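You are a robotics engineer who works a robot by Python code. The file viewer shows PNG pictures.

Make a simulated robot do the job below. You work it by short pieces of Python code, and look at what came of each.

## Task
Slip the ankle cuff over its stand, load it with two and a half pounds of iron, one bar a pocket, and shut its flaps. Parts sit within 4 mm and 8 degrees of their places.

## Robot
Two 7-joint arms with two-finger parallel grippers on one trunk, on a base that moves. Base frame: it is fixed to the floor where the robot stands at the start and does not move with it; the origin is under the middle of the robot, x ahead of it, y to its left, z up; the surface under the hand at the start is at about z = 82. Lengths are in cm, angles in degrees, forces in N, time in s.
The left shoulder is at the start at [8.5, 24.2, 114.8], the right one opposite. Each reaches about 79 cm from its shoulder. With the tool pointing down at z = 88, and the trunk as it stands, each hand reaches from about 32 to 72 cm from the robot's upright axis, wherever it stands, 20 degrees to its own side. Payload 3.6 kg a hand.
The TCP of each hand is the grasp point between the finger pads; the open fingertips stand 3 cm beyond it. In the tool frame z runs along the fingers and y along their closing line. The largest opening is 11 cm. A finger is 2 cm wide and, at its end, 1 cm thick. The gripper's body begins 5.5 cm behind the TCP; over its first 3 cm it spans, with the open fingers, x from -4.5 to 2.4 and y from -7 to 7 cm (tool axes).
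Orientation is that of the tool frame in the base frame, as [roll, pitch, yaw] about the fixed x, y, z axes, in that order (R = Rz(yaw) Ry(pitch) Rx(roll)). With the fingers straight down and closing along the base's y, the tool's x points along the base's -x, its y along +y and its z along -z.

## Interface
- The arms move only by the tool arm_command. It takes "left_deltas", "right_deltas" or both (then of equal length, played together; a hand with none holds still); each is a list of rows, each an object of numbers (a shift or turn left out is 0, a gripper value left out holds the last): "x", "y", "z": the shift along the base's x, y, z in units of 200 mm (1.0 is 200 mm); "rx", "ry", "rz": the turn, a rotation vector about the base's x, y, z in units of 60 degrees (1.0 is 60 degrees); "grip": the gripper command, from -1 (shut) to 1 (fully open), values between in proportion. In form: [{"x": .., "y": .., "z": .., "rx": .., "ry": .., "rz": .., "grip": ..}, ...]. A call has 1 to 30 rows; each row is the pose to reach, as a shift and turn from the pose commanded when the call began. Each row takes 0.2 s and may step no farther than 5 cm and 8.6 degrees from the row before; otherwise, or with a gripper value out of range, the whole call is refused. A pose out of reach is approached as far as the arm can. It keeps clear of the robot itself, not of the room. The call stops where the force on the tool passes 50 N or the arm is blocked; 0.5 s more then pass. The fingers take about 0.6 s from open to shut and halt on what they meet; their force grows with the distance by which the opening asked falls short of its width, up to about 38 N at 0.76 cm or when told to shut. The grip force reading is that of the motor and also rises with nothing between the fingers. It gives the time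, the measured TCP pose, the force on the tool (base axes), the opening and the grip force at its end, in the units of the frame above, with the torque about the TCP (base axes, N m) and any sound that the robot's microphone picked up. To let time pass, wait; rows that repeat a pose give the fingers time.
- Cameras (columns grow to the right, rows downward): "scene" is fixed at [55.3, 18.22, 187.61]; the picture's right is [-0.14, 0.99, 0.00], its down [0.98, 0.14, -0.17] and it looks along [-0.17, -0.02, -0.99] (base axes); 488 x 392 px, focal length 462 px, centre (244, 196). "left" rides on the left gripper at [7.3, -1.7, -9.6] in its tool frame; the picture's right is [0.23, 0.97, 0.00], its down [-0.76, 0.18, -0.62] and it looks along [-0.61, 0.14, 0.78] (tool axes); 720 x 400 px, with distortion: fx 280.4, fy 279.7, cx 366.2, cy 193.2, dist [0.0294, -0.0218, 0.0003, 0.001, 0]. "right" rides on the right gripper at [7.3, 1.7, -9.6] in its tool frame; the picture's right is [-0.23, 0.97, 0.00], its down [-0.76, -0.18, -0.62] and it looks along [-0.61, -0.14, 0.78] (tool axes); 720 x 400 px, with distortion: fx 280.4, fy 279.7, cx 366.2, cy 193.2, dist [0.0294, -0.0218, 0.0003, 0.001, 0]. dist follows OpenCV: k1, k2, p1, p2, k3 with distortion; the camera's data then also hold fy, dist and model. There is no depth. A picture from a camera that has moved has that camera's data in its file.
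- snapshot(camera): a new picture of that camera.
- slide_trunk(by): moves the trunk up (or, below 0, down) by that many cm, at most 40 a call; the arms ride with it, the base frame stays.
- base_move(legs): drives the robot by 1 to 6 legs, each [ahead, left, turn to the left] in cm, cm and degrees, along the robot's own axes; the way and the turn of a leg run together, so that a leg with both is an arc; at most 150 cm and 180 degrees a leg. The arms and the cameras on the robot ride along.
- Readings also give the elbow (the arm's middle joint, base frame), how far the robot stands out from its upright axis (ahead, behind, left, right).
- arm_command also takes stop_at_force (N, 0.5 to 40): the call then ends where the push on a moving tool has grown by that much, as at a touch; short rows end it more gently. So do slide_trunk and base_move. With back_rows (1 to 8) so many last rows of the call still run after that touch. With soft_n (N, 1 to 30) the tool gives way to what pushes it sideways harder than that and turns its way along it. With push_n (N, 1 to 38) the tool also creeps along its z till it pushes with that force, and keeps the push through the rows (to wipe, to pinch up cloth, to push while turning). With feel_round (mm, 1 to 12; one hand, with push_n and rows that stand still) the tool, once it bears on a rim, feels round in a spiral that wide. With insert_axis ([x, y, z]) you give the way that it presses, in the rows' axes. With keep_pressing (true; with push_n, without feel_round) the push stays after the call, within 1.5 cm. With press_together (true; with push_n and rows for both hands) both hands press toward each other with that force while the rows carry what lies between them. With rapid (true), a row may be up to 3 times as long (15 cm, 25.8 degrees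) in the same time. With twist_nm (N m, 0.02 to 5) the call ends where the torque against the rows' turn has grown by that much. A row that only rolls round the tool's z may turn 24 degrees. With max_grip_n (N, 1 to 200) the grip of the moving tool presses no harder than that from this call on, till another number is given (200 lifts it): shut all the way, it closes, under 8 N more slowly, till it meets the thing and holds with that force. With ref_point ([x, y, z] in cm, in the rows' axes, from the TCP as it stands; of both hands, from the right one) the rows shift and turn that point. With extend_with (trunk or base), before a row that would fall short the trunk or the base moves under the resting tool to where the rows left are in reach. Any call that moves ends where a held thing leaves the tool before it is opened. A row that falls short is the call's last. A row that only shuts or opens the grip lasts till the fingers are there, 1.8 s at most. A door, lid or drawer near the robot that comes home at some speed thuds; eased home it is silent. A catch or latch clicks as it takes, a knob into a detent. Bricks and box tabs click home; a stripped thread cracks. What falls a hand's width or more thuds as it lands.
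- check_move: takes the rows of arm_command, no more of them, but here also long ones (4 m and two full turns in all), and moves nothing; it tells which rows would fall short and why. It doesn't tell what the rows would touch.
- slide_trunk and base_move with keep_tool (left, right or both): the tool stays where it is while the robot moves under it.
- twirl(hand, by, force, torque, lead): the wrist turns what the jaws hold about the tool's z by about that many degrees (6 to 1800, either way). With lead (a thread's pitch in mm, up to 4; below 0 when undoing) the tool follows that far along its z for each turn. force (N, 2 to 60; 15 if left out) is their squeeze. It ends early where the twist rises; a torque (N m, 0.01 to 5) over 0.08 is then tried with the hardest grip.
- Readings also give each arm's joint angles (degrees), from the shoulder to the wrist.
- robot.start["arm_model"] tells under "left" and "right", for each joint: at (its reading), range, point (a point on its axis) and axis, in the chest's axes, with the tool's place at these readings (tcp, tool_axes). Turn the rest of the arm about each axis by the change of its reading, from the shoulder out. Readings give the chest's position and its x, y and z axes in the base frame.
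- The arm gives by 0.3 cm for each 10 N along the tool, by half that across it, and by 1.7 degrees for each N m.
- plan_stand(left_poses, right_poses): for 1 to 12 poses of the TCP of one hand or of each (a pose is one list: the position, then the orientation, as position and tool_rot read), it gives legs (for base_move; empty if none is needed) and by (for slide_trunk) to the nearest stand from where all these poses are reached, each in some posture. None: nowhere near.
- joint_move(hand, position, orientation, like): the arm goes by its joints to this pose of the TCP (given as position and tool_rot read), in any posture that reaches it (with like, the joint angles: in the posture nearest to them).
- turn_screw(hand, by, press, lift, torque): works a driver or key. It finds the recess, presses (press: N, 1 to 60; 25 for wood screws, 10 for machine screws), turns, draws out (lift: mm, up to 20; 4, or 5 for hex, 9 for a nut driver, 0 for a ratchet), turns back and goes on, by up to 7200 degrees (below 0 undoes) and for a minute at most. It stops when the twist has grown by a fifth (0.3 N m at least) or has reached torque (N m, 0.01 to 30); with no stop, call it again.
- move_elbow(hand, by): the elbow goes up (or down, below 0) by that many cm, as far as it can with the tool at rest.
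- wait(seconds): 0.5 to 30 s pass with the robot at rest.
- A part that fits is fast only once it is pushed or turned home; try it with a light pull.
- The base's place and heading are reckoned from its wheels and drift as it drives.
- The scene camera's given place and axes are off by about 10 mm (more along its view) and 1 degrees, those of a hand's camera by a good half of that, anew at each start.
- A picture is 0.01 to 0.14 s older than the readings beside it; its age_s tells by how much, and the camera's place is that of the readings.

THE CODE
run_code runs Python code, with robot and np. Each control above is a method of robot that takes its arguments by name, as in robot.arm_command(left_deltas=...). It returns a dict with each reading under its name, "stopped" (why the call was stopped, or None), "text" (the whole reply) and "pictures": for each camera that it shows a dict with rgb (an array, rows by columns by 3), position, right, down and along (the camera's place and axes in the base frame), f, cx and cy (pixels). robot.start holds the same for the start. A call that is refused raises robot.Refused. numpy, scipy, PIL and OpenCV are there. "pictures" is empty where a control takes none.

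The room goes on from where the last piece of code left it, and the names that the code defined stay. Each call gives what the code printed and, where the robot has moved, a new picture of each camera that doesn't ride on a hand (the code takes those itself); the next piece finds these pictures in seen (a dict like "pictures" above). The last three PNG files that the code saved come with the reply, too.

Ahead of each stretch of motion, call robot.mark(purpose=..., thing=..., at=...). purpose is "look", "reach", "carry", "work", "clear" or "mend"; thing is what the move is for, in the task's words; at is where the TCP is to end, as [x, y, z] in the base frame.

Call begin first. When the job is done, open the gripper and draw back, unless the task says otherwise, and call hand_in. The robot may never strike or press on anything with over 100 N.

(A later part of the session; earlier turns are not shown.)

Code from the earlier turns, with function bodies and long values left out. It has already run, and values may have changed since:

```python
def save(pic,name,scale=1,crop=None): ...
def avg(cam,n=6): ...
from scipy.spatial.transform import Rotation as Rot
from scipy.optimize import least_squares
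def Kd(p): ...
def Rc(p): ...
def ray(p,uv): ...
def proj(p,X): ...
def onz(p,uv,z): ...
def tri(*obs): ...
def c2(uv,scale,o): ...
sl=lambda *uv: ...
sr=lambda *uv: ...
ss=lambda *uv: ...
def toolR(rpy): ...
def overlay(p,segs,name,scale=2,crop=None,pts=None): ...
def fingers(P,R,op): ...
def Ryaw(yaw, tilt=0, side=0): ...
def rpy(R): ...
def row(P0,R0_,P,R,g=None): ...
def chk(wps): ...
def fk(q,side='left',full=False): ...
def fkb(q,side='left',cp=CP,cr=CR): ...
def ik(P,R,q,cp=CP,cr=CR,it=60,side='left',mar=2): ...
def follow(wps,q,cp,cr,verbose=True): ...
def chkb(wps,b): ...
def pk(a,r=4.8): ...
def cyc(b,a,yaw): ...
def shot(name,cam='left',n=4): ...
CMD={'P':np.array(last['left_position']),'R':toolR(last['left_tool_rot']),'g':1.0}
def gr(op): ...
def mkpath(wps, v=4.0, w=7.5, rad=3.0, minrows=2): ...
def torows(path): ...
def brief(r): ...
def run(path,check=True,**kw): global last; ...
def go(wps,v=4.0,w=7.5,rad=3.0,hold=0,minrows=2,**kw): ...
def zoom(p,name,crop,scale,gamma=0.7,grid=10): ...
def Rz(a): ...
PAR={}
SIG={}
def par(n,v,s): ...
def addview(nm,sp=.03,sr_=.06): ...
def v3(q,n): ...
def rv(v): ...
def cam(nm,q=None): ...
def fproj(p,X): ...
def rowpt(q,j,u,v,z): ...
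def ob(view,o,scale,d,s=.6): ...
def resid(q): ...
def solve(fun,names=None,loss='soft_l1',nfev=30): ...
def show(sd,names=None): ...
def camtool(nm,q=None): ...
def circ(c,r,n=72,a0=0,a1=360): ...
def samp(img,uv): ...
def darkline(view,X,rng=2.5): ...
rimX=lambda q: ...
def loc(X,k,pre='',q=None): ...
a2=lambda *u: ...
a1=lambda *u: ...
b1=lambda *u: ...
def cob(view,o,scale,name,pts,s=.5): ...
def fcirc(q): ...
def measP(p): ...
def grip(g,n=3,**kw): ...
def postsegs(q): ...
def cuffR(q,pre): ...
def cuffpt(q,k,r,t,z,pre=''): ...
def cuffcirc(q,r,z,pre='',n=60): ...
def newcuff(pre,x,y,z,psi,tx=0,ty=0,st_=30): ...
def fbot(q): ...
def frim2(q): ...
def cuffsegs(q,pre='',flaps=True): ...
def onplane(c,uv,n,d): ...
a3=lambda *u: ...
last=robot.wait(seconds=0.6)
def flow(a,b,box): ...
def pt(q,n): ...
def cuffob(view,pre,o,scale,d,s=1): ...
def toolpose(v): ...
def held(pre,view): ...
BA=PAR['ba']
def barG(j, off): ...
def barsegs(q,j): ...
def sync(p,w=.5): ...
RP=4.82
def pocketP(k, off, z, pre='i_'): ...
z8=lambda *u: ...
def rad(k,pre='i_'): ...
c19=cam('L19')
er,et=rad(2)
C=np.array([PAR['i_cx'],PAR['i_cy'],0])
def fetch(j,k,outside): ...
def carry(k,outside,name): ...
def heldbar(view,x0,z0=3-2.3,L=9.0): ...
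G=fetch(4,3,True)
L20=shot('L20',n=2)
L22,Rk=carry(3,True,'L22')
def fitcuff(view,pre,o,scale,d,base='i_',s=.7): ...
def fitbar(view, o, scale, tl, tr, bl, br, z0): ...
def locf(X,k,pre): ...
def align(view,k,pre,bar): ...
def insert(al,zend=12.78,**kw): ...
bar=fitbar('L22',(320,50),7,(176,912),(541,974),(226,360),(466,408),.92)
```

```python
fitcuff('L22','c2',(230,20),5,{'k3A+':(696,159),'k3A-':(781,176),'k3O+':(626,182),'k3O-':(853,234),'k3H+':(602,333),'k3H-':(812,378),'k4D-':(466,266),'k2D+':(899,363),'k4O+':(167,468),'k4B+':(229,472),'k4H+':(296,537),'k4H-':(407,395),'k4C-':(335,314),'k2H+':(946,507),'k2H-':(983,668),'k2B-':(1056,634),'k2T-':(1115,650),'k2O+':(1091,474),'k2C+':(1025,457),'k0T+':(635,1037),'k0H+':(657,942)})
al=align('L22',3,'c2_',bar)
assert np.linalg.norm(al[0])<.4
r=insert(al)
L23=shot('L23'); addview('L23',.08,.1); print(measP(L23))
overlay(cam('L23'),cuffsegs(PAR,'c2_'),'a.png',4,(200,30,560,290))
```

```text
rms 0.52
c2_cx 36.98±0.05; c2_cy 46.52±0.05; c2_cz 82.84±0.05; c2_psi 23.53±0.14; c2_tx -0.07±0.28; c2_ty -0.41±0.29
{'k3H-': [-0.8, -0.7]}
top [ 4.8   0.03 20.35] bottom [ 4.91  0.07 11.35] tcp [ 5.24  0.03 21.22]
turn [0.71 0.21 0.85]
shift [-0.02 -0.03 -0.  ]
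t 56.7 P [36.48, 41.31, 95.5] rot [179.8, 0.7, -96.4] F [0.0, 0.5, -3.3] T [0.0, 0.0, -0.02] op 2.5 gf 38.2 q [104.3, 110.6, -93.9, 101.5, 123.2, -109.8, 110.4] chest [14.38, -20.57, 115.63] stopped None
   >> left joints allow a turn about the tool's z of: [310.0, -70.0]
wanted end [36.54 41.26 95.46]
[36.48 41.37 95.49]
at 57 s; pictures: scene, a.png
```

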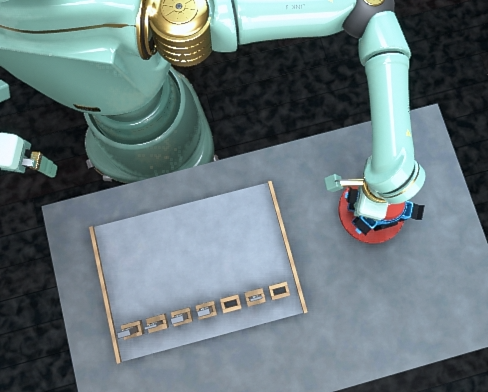

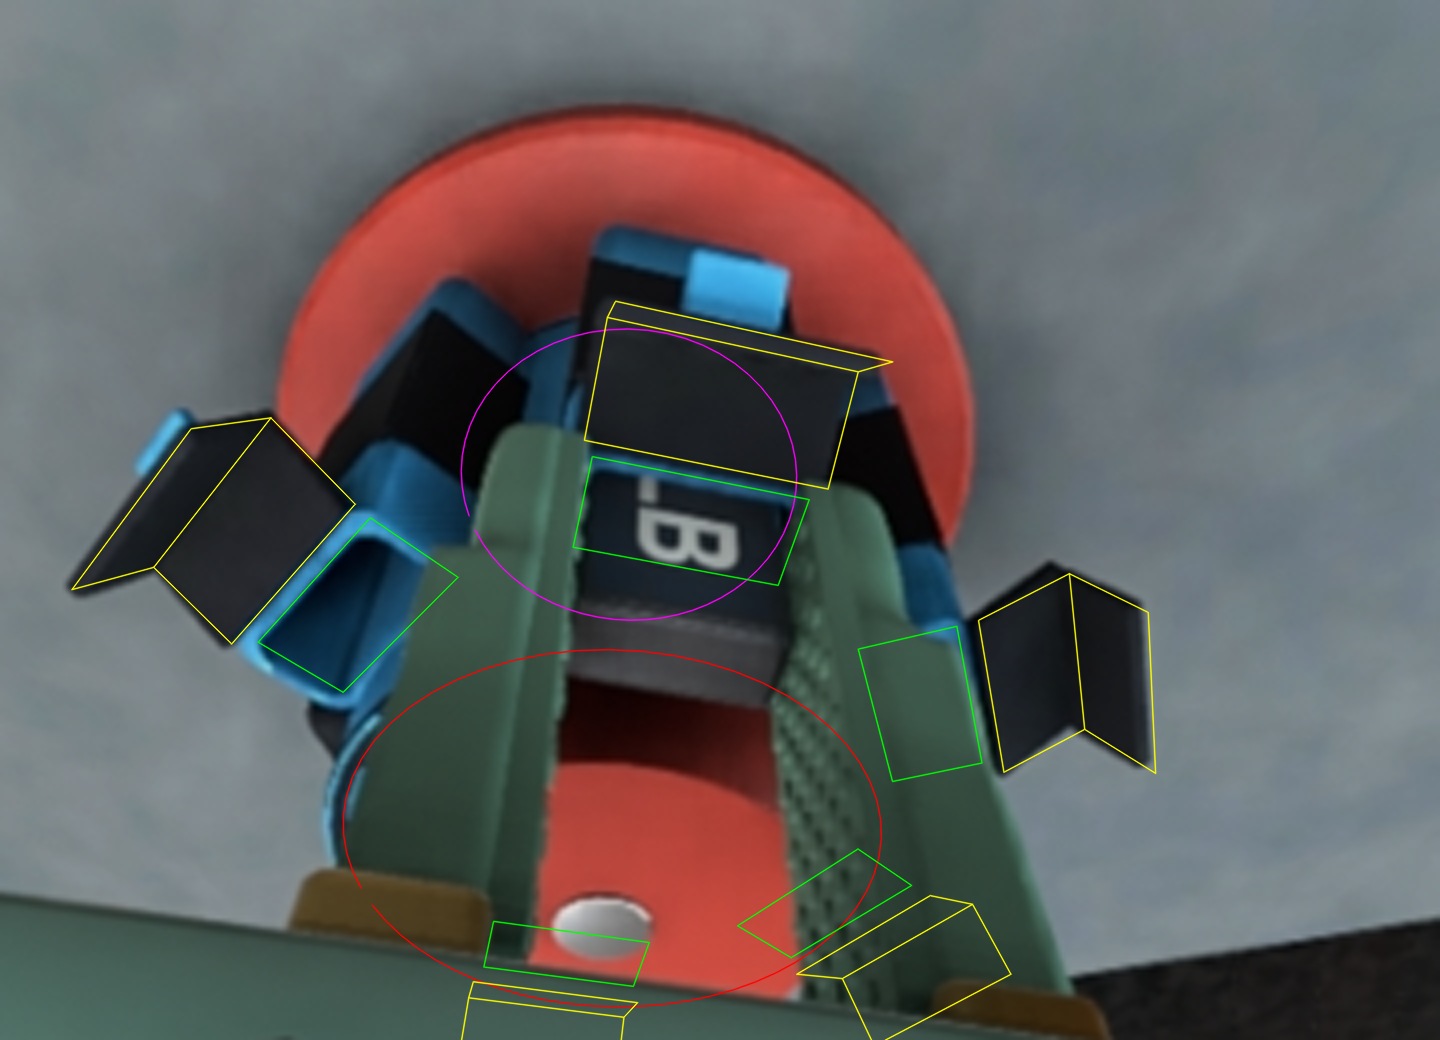

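```python
def release(name):
    robot.mark(purpose='clear',thing='0.5 LB iron bar',at=(CMD['P']+[0,0,5]).tolist())
    grip(gr(3.4),1); p=shot(name,n=2); addview(name,.08,.1); return p
PAR['i_psi']=23.4
L24=release('L24'); zoom(L24,'c.png',(320,120,430,230),6,.5)
G=fetch(3,1,True); grip(-1,1); assert 2.3<last['left_opening']<2.7
L25=shot('L25',n=2); addview('L25',.08,.1); print(measP(L25),G)
L26,Rk=carry(1,True,'L26')
overlay(cam('L26'),cuffsegs(PAR,'i_')+heldbar('L26',-.45),'a.png',5,(230,20,500,230)); zoom(L26,'b.png',(320,50,430,215),7,.6)
```

```text
t 57.3 P [36.48, 41.27, 95.71] rot [179.8, 0.7, -96.4] F [0.1, 0.4, 0.4] T [-0.01, 0.0, 0.0] op 3.44 gf 0.0 q [104.2, 110.5, -93.8, 101.5, 123.3, -109.9, 110.6] chest [14.38, -20.59, 115.64] stopped None
   >> left joints allow a turn about the tool's z of: [310.0, -70.0]
t 61.4 P [63.45, 12.65, 92.57] rot [180.0, 0.1, -157.3] F [-1.0, 0.1, 0.5] T [0.0, 0.01, 0.01] op 3.94 gf 0.1 q [84.2, 51.3, -72.3, 85.9, 118.1, -115.6, 94.5] chest [14.45, -20.61, 115.52] stopped None
   >> left joints allow a turn about the tool's z of: [290.0, -80.0]
[37.66, 25.96, 109.69]
t 62.0 P [63.5, 12.66, 92.6] rot [180.0, 0.0, -157.3] F [-0.3, 0.6, 0.3] T [0.03, 0.04, -0.01] op 2.52 gf 38.5 q [84.3, 51.2, -72.3, 85.8, 118.2, -115.7, 94.4] chest [14.45, -20.62, 115.52] stopped None
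   >> left joints allow a turn about the tool's z of: [290.0, -80.0]
[63.53 12.66 92.6 ] [63.66 12.56 92.49]
t 66.2 P [32.86, 49.75, 103.86] rot [-179.8, -0.3, 143.4] F [0.4, 0.2, -2.3] T [0.01, 0.04, 0.0] op 2.52 gf 38.0 q [107.0, 107.9, -79.7, 80.5, 135.6, -135.5, -13.7] chest [14.24, -20.57, 115.73] stopped None
   >> left joints allow a turn about the tool's z of: [180.0, -230.0]
[9.98, 34.13, 115.1]
[ 32.85  49.74 103.89] [ 32.95  49.67 103.9 ] [-179.79999999999998, -0.29999999999999405, 143.4] [-179.99999999999997, 0.0, 143.4]
at 66 s; pictures: scene, c.png, a.png, b.png
```

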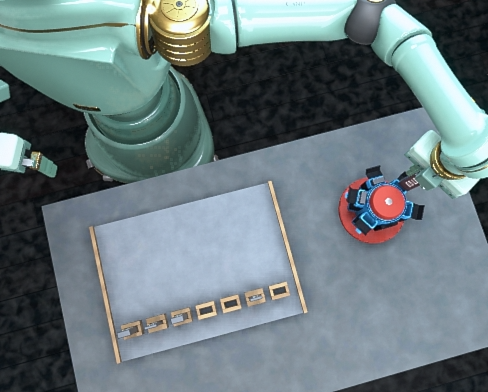

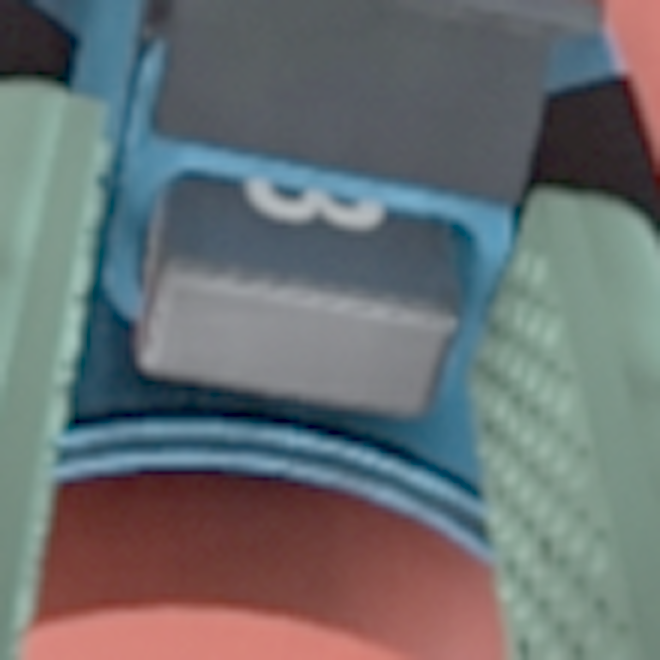

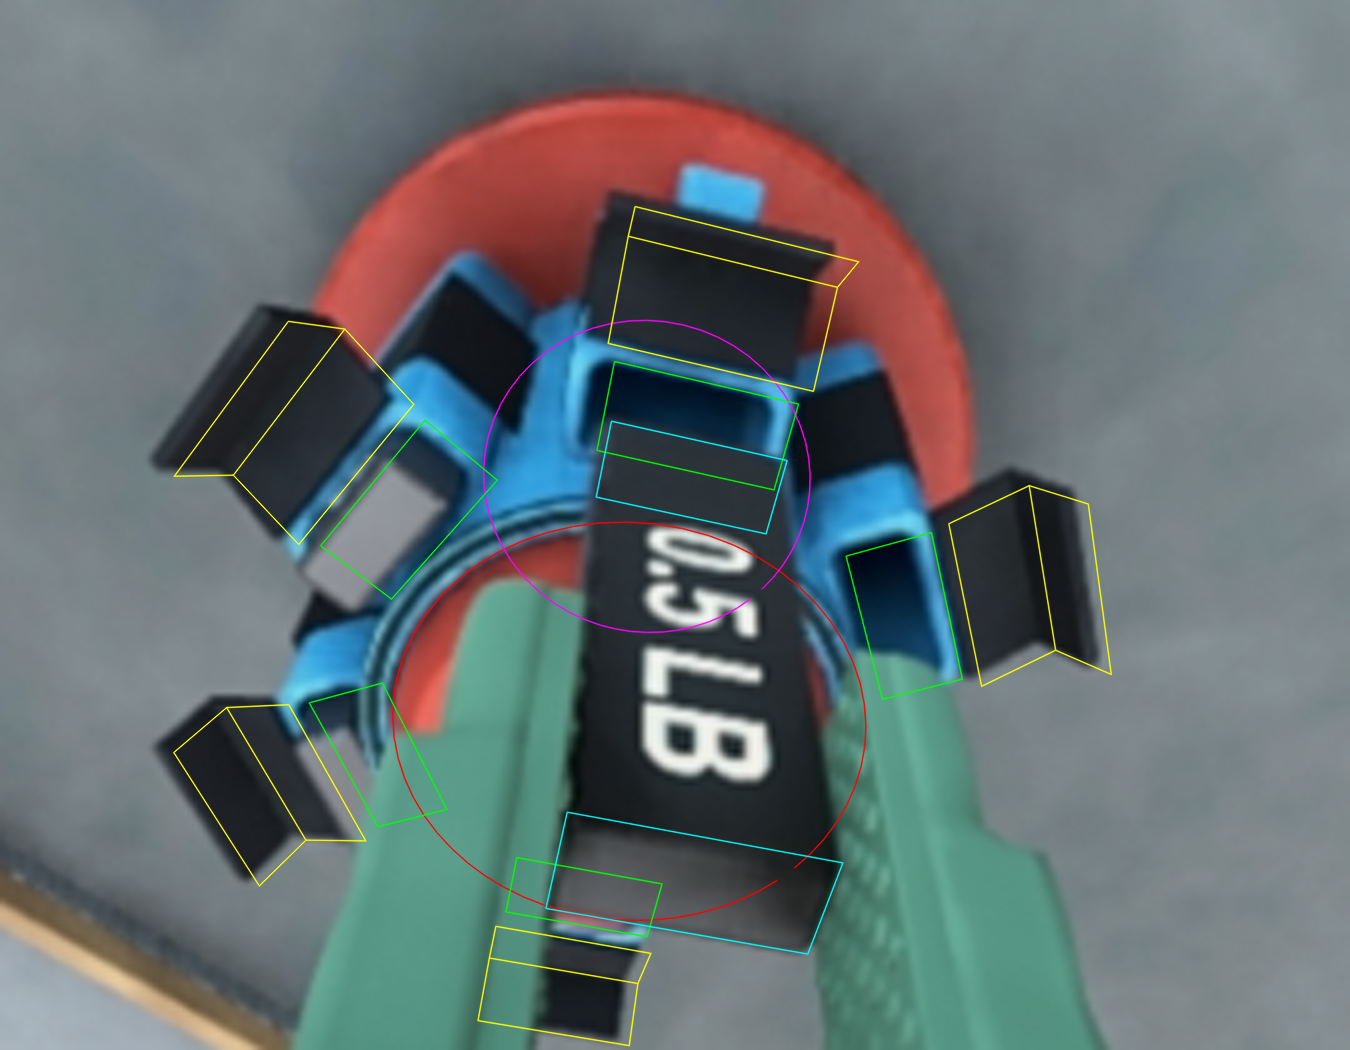

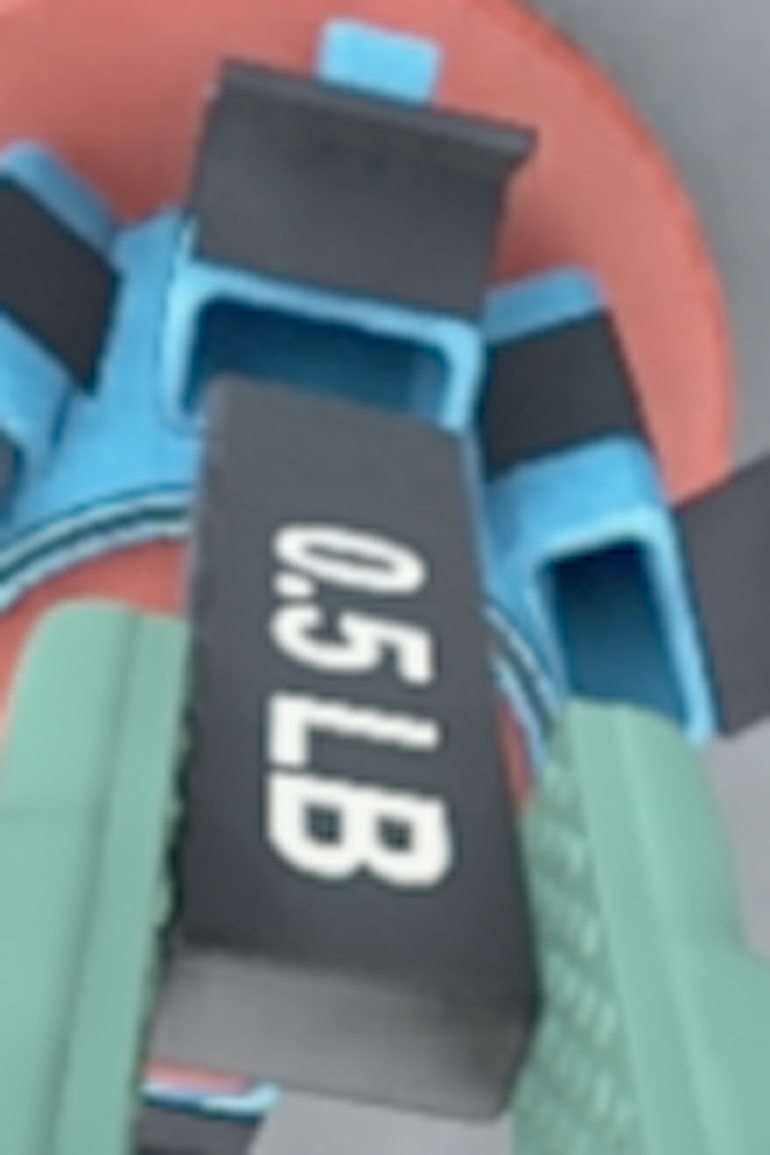

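```python
fitcuff('L26','c3',(230,20),5,{'k1A+':(682,163),'k1A-':(764,181),'k1O+':(610,190),'k1O-':(836,243),'k1H+':(586,334),'k1H-':(795,381),'k2D-':(449,270),'k2O+':(150,461),'k2B+':(211,470),'k2H+':(279,540),'k2H-':(391,397),'k2C-':(324,315),'k0D+':(888,367),'k0H+':(931,511),'k0H-':(968,680),'k0B-':(1041,644),'k0T-':(1095,663),'k0O+':(1074,488),'k0C+':(1011,467),'k3T-':(155,748),'k3B-':(213,697),'k3H-':(277,696),'k3T+':(246,880),'k4T+':(618,1039),'k4H+':(640,946)})
bar=fitbar('L26',(320,50),7,(177,945),(541,1002),(219,375),(462,433),.81)
al=align('L26',1,'c3_',bar)
assert np.linalg.norm(al[0])<.6
r=insert(al)
L27=shot('L27',n=2); addview('L27',.08,.1); print(measP(L27))
overlay(cam('L27'),cuffsegs(PAR,'c3_'),'a.png',4,(200,30,560,290))
```

```text
rms 0.6
c3_cx 36.95±0.05; c3_cy 46.37±0.04; c3_cz 82.76±0.04; c3_psi 23.88±0.13; c3_tx 0.28±0.26; c3_ty 0.08±0.27
{'k2D-': [1.3, -0.3], 'k3B-': [-0.3, 1.0], 'k3H-': [-0.8, 0.6]}
bar [-0.59  0.04  0.77  0.69  0.62 -0.07  1.2 ] [-0.71 -1.12  0.46  0.64  0.91  1.1  -0.5  -0.41]
top [ 4.77 -0.36 20.4 ] bottom [ 4.85 -0.17 11.4 ] tcp [ 5.36 -0.32 21.16]
turn [ 0.66 -1.14  0.42]
shift [-0.27 -0.27 -0.  ]
t 69.9 P [32.61, 49.62, 95.38] rot [179.0, 0.3, 143.9] F [0.5, 0.5, 0.6] T [-0.04, 0.03, -0.06] op 2.52 gf 37.8 q [114.4, 111.8, -99.2, 83.8, 121.3, -113.2, -26.1] chest [14.19, -20.73, 116.08] stopped None
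   >> left joints allow a turn about the tool's z of: [170.0, -210.0]
wanted end [32.67 49.44 95.51]
[32.66 49.63 95.42]
at 70 s; pictures: scene, a.png
```

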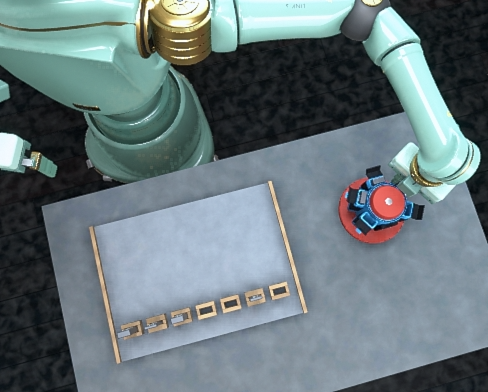

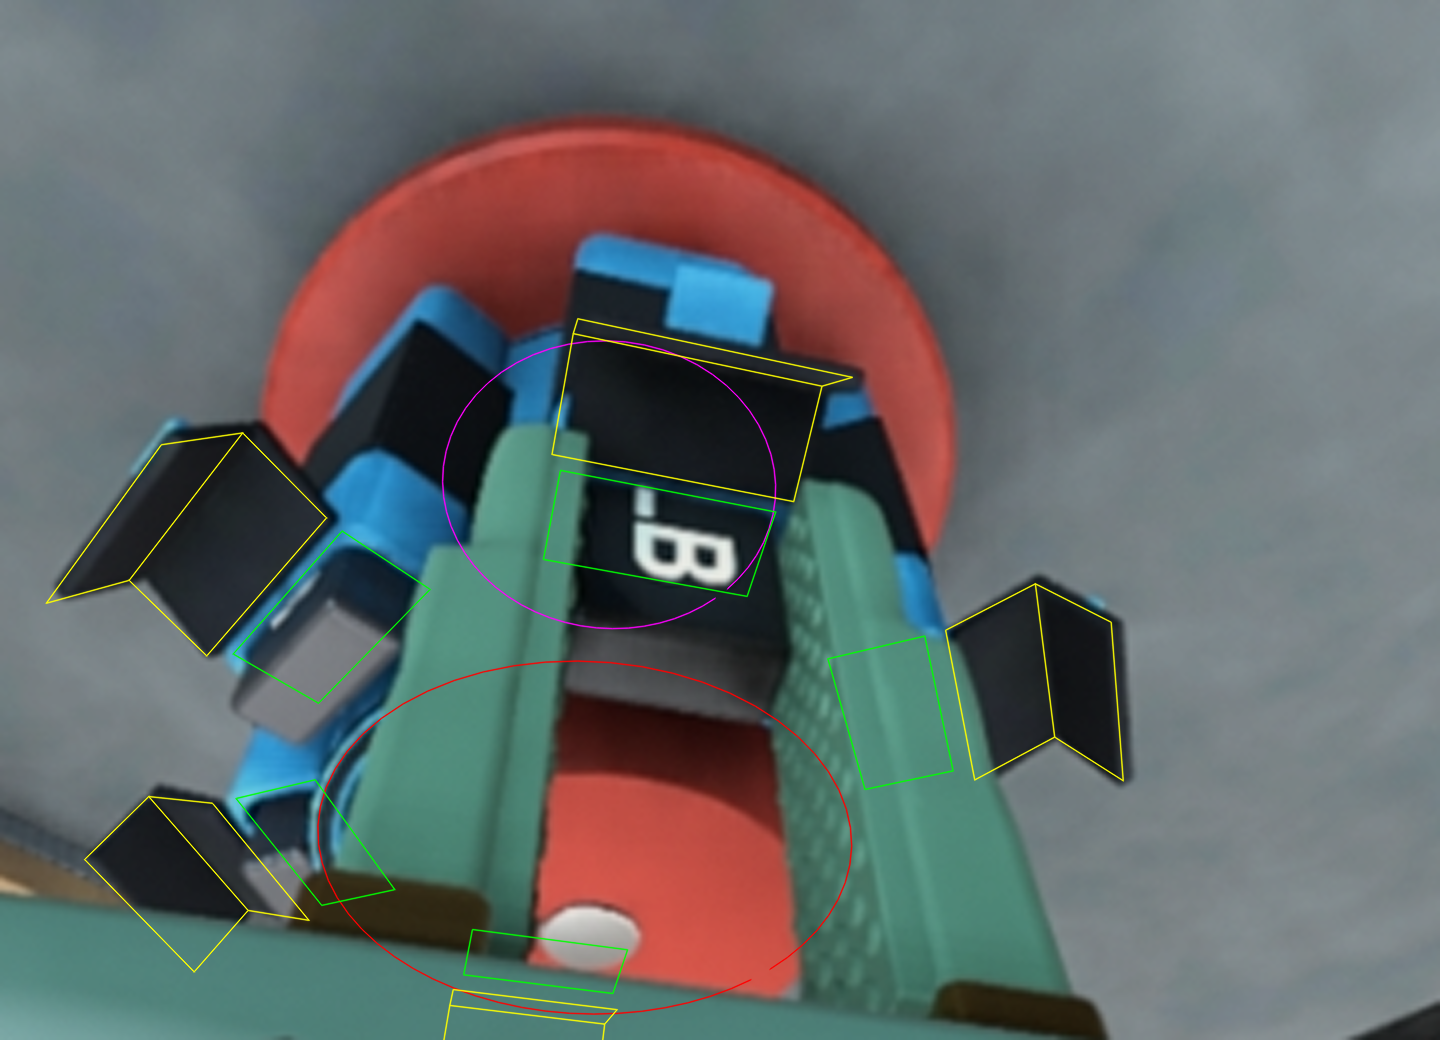

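```python
PAR['i_psi']=23.7;PAR['i_cx'],PAR['i_cy']=37.02,46.47
L28=release('L28'); zoom(L28,'c.png',(320,120,430,230),6,.5); sync(L28,.4)
G=fetch(2,0,False); grip(-1,1); assert 2.3<last['left_opening']<2.7
L29=shot('L29',n=2); addview('L29',.08,.1); print(measP(L29),G)
L30,Rk=carry(0,False,'L30')
overlay(cam('L30'),cuffsegs(PAR,'i_')+heldbar('L30',.45),'a.png',5,(230,0,500,200)); zoom(L30,'b.png',(320,40,430,205),7,.6)
```

```text
t 70.5 P [32.55, 49.63, 95.53] rot [179.1, 0.3, 143.9] F [-0.9, 0.6, -0.7] T [0.01, 0.02, 0.0] op 3.46 gf 0.5 q [114.3, 111.6, -99.3, 83.7, 121.3, -113.1, -26.2] chest [14.19, -20.72, 116.08] stopped None
   >> left joints allow a turn about the tool's z of: [170.0, -210.0]
t 74.7 P [66.32, 8.07, 92.59] rot [179.8, 0.0, -157.1] F [0.8, 0.7, 0.2] T [-0.02, 0.03, 0.02] op 3.87 gf 0.1 q [92.1, 42.6, -85.3, 77.9, 118.5, -107.2, 92.7] chest [14.05, -20.62, 116.25] stopped None
   >> left joints allow a turn about the tool's z of: [290.0, -100.0]
[41.02, 22.3, 112.8]
t 75.3 P [66.28, 8.05, 92.63] rot [179.8, 0.0, -157.1] F [-0.9, 0.7, 0.7] T [0.0, 0.02, 0.01] op 2.54 gf 38.4 q [92.1, 42.6, -85.3, 78.1, 118.5, -107.2, 92.8] chest [14.07, -20.64, 116.25] stopped None
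   >> left joints allow a turn about the tool's z of: [280.0, -90.0]
[66.26  8.   92.54] [66.56  7.92 92.49]
t 79.9 P [37.36, 51.6, 103.54] rot [179.8, 0.0, -96.6] F [-0.8, -0.1, -2.3] T [0.01, -0.04, -0.05] op 2.54 gf 37.8 q [115.9, 98.1, -87.5, 68.0, 130.9, -134.8, 102.7] chest [14.08, -20.47, 115.9] stopped None
   >> left joints allow a turn about the tool's z of: [280.0, -70.0]
[15.13, 34.56, 115.16]
[ 37.43  51.64 103.64] [ 37.6   51.71 103.9 ] [179.8, 0.0, -96.6] [-180.0, 0.0, -96.30000000000001]
at 80 s; pictures: scene, c.png, a.png, b.png
```

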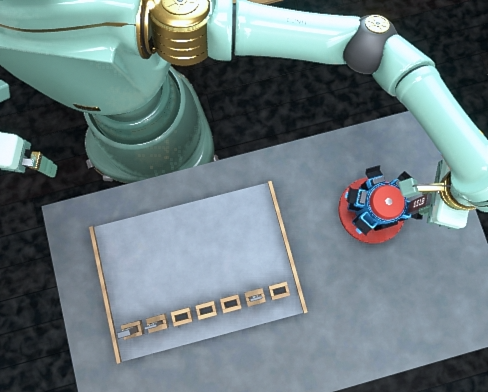

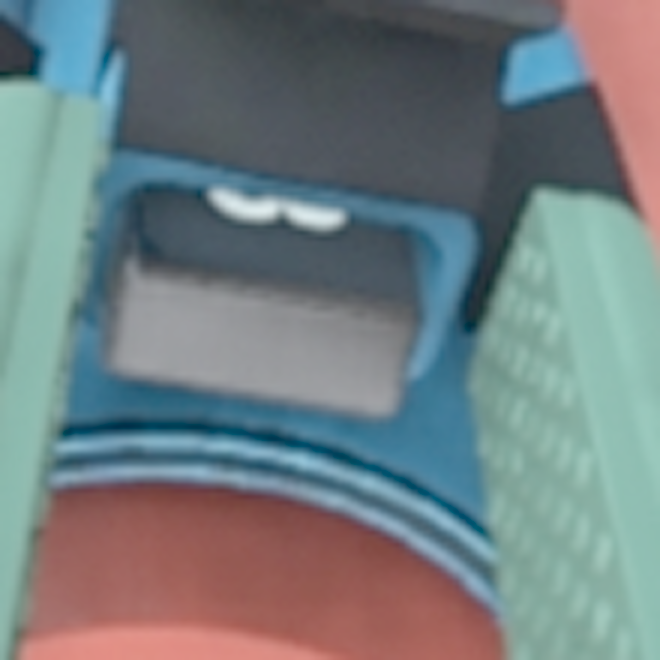

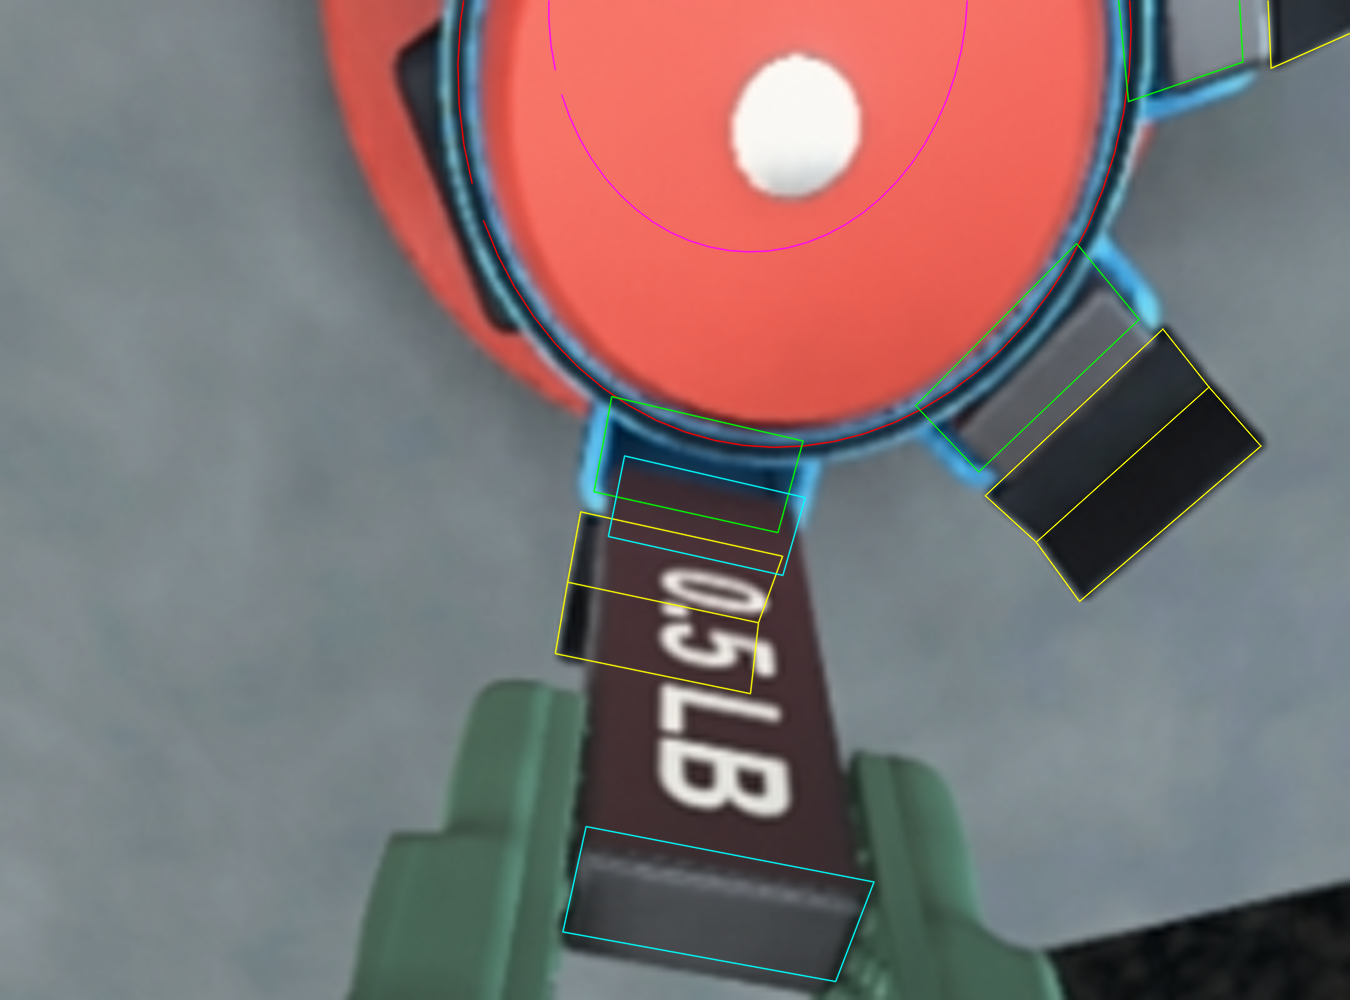

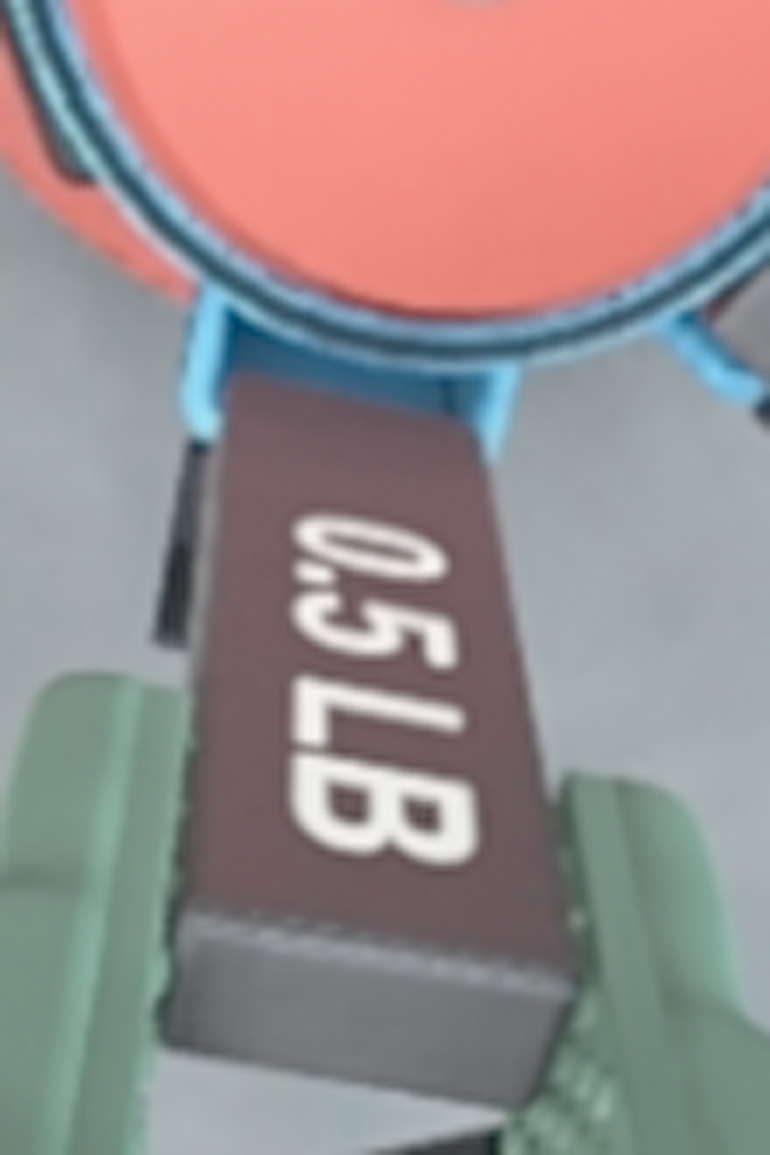

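```python
def fitcuff2(view,pre,o,scale,d,base='i_',s=.7):
    fitcuff(view,pre,o,scale,d,base,s); p_=pre+'_'
    c=cam(view); ns=[pre+':'+k for k in d]; uv=np.array([c2(u,scale,o) for u in d.values()])
    for it in range(2):
        X=cuffcirc(PAR,PAR['Rd'],PAR['H'],p_,120); U=fproj(c,X); t=np.gradient(U,axis=0); t/=np.linalg.norm(t,axis=1)[:,None]; n=np.c_[-t[:,1],t[:,0]]
        ss_=np.linspace(-2.5,2.5,41); g=lambda dd:samp(c['rgb'],U[:,None]+n[:,None]*(ss_+dd)[None,:,None])[...,2]
        w=np.clip(.2*c['f']/np.linalg.norm(X-c['position'],axis=1).mean()*.9,1.5,3.5)
        sc=np.minimum(g(w),g(-w))-g(0); i=sc.argmax(1); ok=(sc.max(1)>45)&(i>0)&(i<40)&(U[:,1]>4); m=U+n*ss_[i][:,None]
        f=lambda q:np.r_[((fproj(c,np.array([pt(q,n_) for n_ in ns]))-uv)/s).ravel(),(((fproj(c,cuffcirc(q,q['Rd'],q['H'],p_,120))-m)*n).sum(1)/1.0)[ok]]
        sd=solve(f,[n_ for n_ in PAR if n_.startswith(p_)])
    print(ok.sum()); show(sd)
fitcuff2('L30','c4',(230,0),5,{'k1H+':(1164,328),'k1H-':(988,498),'k1B-':(1038,545),'k1T-':(1082,603),'k1T+':(1266,445),'k0H-':(583,514),'k0T-':(557,659),'k2H-':(1272,68)})
bar=fitbar('L30',(320,40),7,(184,912),(574,976),(232,373),(480,425),.76)
al=align('L30',0,'c4_',bar)
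overlay(cam('L30'),cuffsegs(PAR,'c4_')+heldbar('L30',bar[0][0],bar[0][2]),'a.png',5,(230,0,500,200))
```

```text
rms 0.3
c4_cx 37.01±0.08; c4_cy 46.52±0.08; c4_cz 82.84±0.07; c4_psi 24.03±0.33; c4_tx 0.15±0.57; c4_ty 0.05±0.59
{}
rms 0.19
rms 0.19
69
c4_cx 37.04±0.07; c4_cy 46.49±0.07; c4_cz 82.88±0.05; c4_psi 23.96±0.16; c4_tx 0.00±0.41; c4_ty -0.19±0.40
bar [ 0.21 -0.02  0.71  0.48  0.42 -0.34  1.21] [-0.02 -0.92 -0.1   0.59  0.3  -0.04 -0.12  0.51]
top [ 4.99 -0.02 20.14] bottom [ 4.92 -0.05 11.14] tcp [ 5.21 -0.   20.85]
turn [0.5  0.15 0.17]
shift [-0.04 -0.18  0.  ]
at 80 s; pictures: a.png
```

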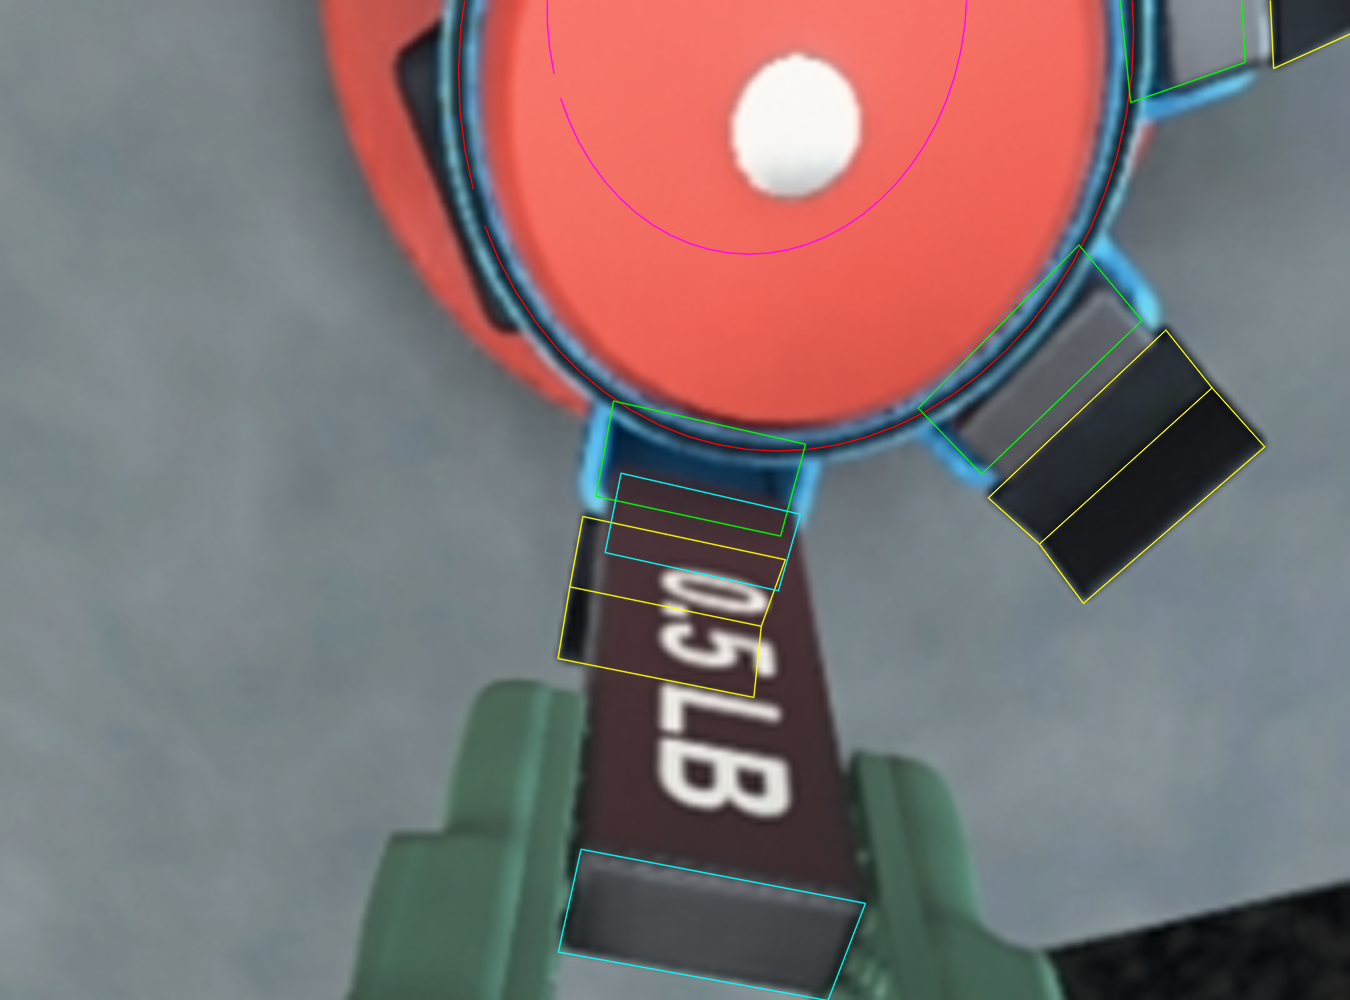

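```python
RP=4.85; al=align('L30',0,'c4_',bar); RP=4.82
r=insert(al)
L31=shot('L31',n=2); addview('L31',.08,.1); print(measP(L31))
overlay(cam('L31'),cuffsegs(PAR,'c4_'),'a.png',4,(200,30,560,290))
```

```text
top [ 4.99 -0.02 20.14] bottom [ 4.92 -0.05 11.14] tcp [ 5.21 -0.   20.85]
turn [0.5  0.15 0.17]
shift [-0.03 -0.15  0.  ]
t 83.6 P [37.59, 51.63, 95.86] rot [179.6, 0.2, -96.2] F [-0.5, -0.9, -2.8] T [-0.05, -0.01, 0.04] op 2.54 gf 37.7 q [111.6, 100.7, -98.4, 70.7, 123.4, -112.3, 91.0] chest [14.47, -20.65, 115.41] stopped None
   >> left joints allow a turn about the tool's z of: [270.0, -80.0]
wanted end [37.59 51.56 95.83]
[37.56 51.67 95.82]
at 84 s; pictures: scene, a.png
```

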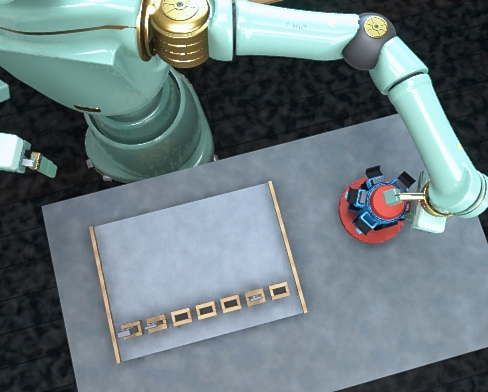

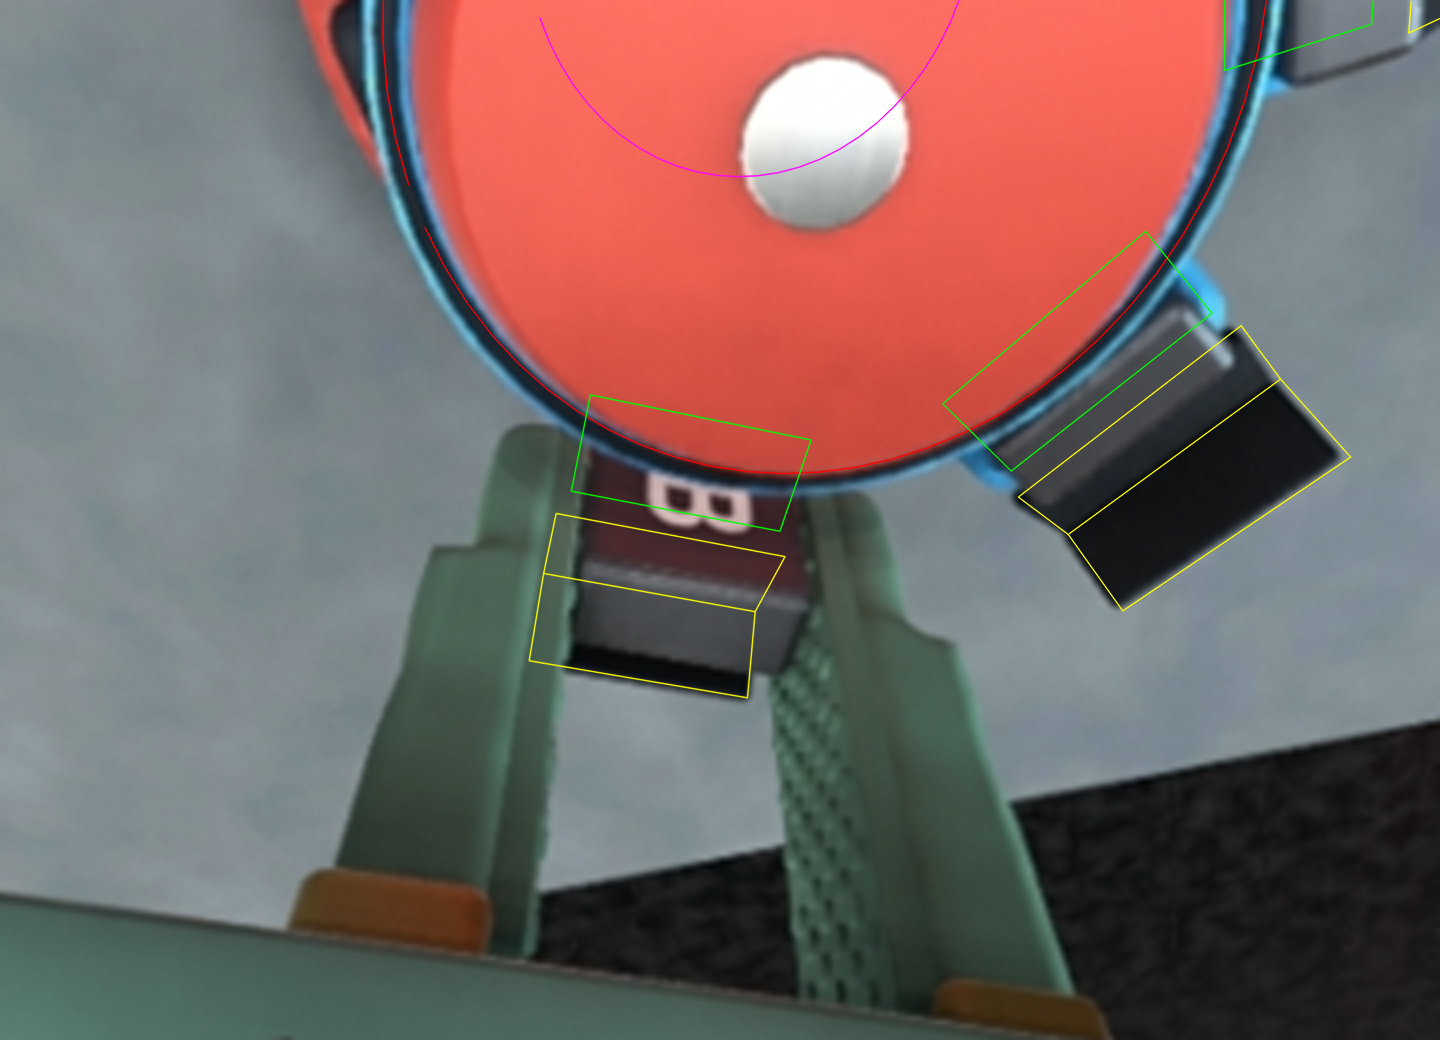

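```python
PAR['i_psi']=23.9
L32=release('L32'); zoom(L32,'c.png',(320,120,430,230),6,.5); sync(L32,.4)
G=fetch(0,4,False)
L33=shot('L33',n=2); addview('L33',.08,.1); print(measP(L33),G)
overlay(cam('L33'),sum([barsegs(PAR,j) for j in range(0,2)],[]),'a.png',4,(240,20,560,270))
```

```text
t 84.2 P [37.34, 51.53, 95.72] rot [179.8, 0.4, -96.1] F [0.7, 0.5, 1.0] T [-0.04, -0.01, 0.0] op 3.47 gf 0.1 q [111.5, 100.8, -98.5, 70.7, 123.3, -112.1, 90.8] chest [14.4, -20.57, 115.47] stopped None
   >> left joints allow a turn about the tool's z of: [270.0, -80.0]
t 89.2 P [70.61, -2.23, 92.55] rot [179.8, 0.1, -157.5] F [0.1, 0.3, -0.3] T [-0.01, -0.05, 0.01] op 3.87 gf 0.1 q [95.4, 24.2, -87.2, 62.1, 119.8, -107.6, 95.2] chest [14.48, -20.54, 115.29] stopped None
   >> left joints allow a turn about the tool's z of: [280.0, -80.0]
[46.42, 13.48, 112.19]
[70.66 -2.13 92.51] [70.7  -2.05 92.49]
at 89 s; pictures: scene, c.png, a.png
```

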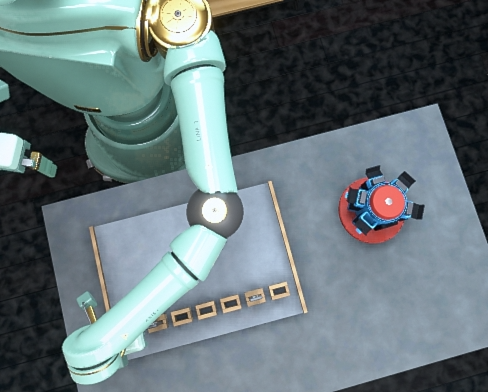

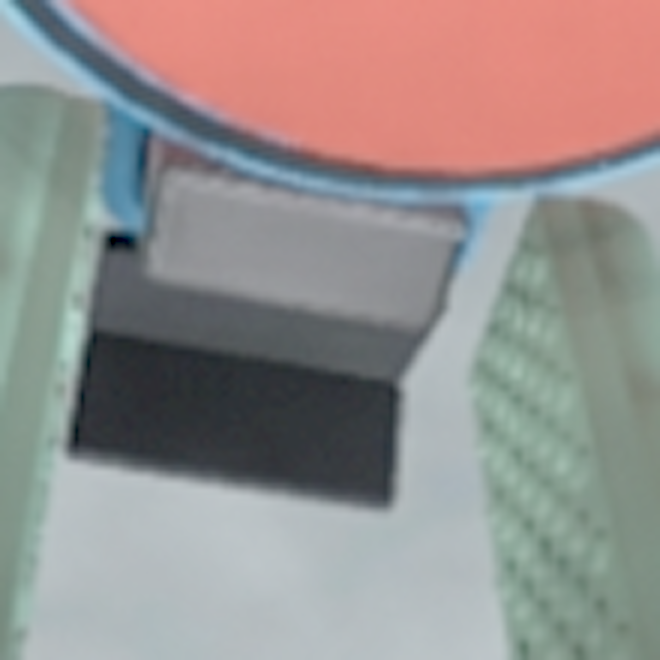

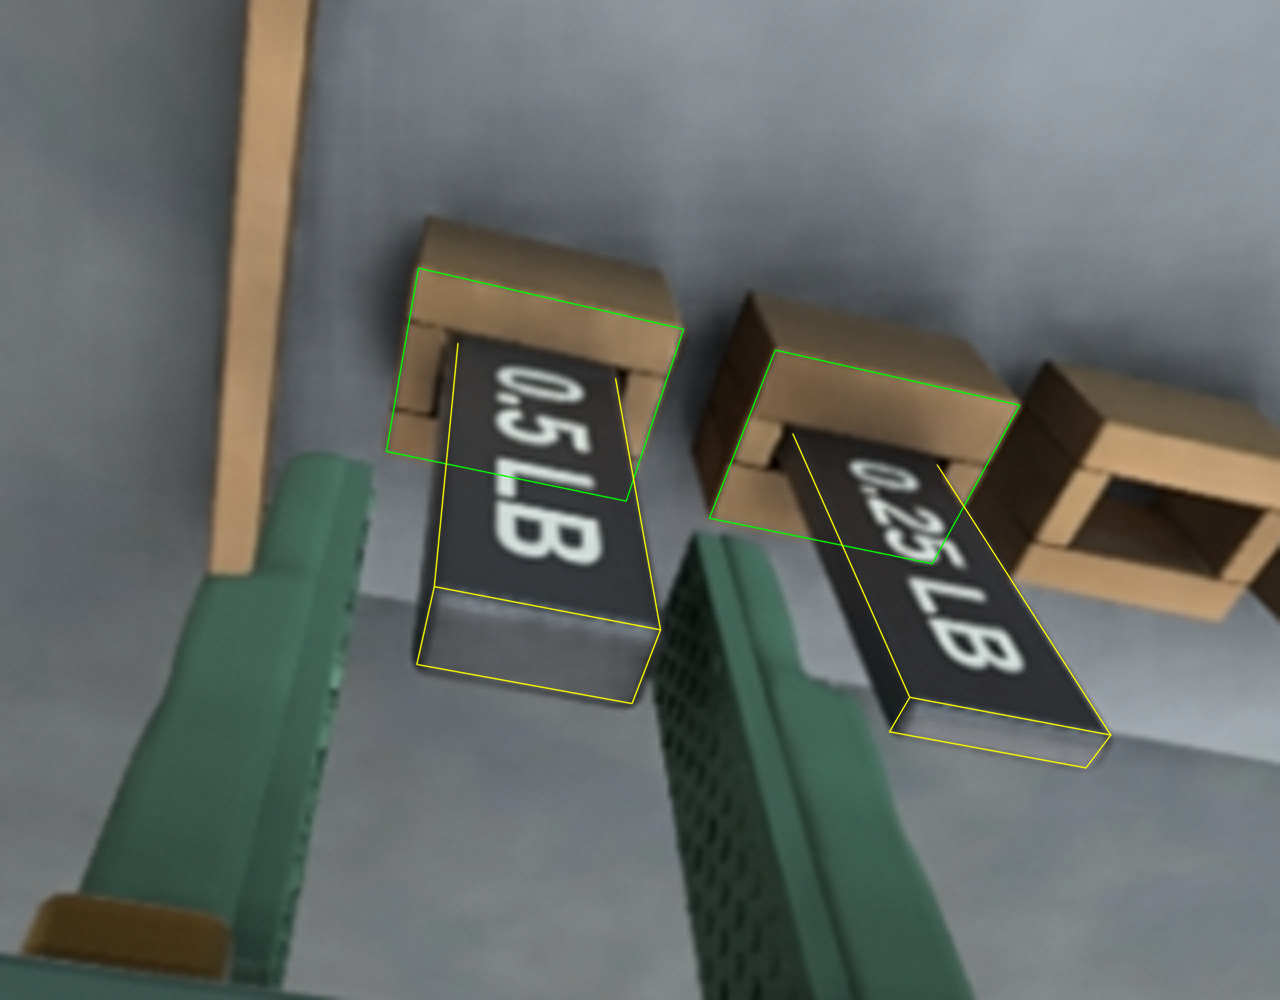

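```python
grip(-1,1); assert 2.3<last['left_opening']<2.7
L34,Rk=carry(4,False,'L34')
overlay(cam('L34'),cuffsegs(PAR,'i_')+heldbar('L34',.45),'a.png',5,(200,0,470,200)); zoom(L34,'b.png',(320,40,430,205),7,.6)
```

```text
t 89.7 P [70.58, -2.24, 92.52] rot [179.9, 0.1, -157.5] F [0.2, 0.4, 1.2] T [-0.02, -0.07, -0.03] op 2.54 gf 37.8 q [95.4, 24.3, -87.2, 62.3, 119.8, -107.5, 95.2] chest [14.48, -20.54, 115.29] stopped None
   >> left joints allow a turn about the tool's z of: [280.0, -80.0]
t 94.7 P [40.94, 43.16, 103.96] rot [179.8, 0.1, 144.1] F [0.5, 0.4, -2.4] T [0.01, -0.02, 0.0] op 2.55 gf 37.7 q [108.3, 100.0, -81.5, 88.8, 138.3, -134.7, 3.1] chest [14.47, -20.49, 115.29] stopped None
   >> left joints allow a turn about the tool's z of: [180.0, -180.0]
[14.29, 34.91, 115.12]
[ 40.93  43.13 103.92] [ 41.28  43.36 103.9 ] [179.8, 0.09999999999999377, 144.1] [-179.99999999999997, 0.0, 143.89999999999998]
at 95 s; pictures: scene, a.png, b.png
```

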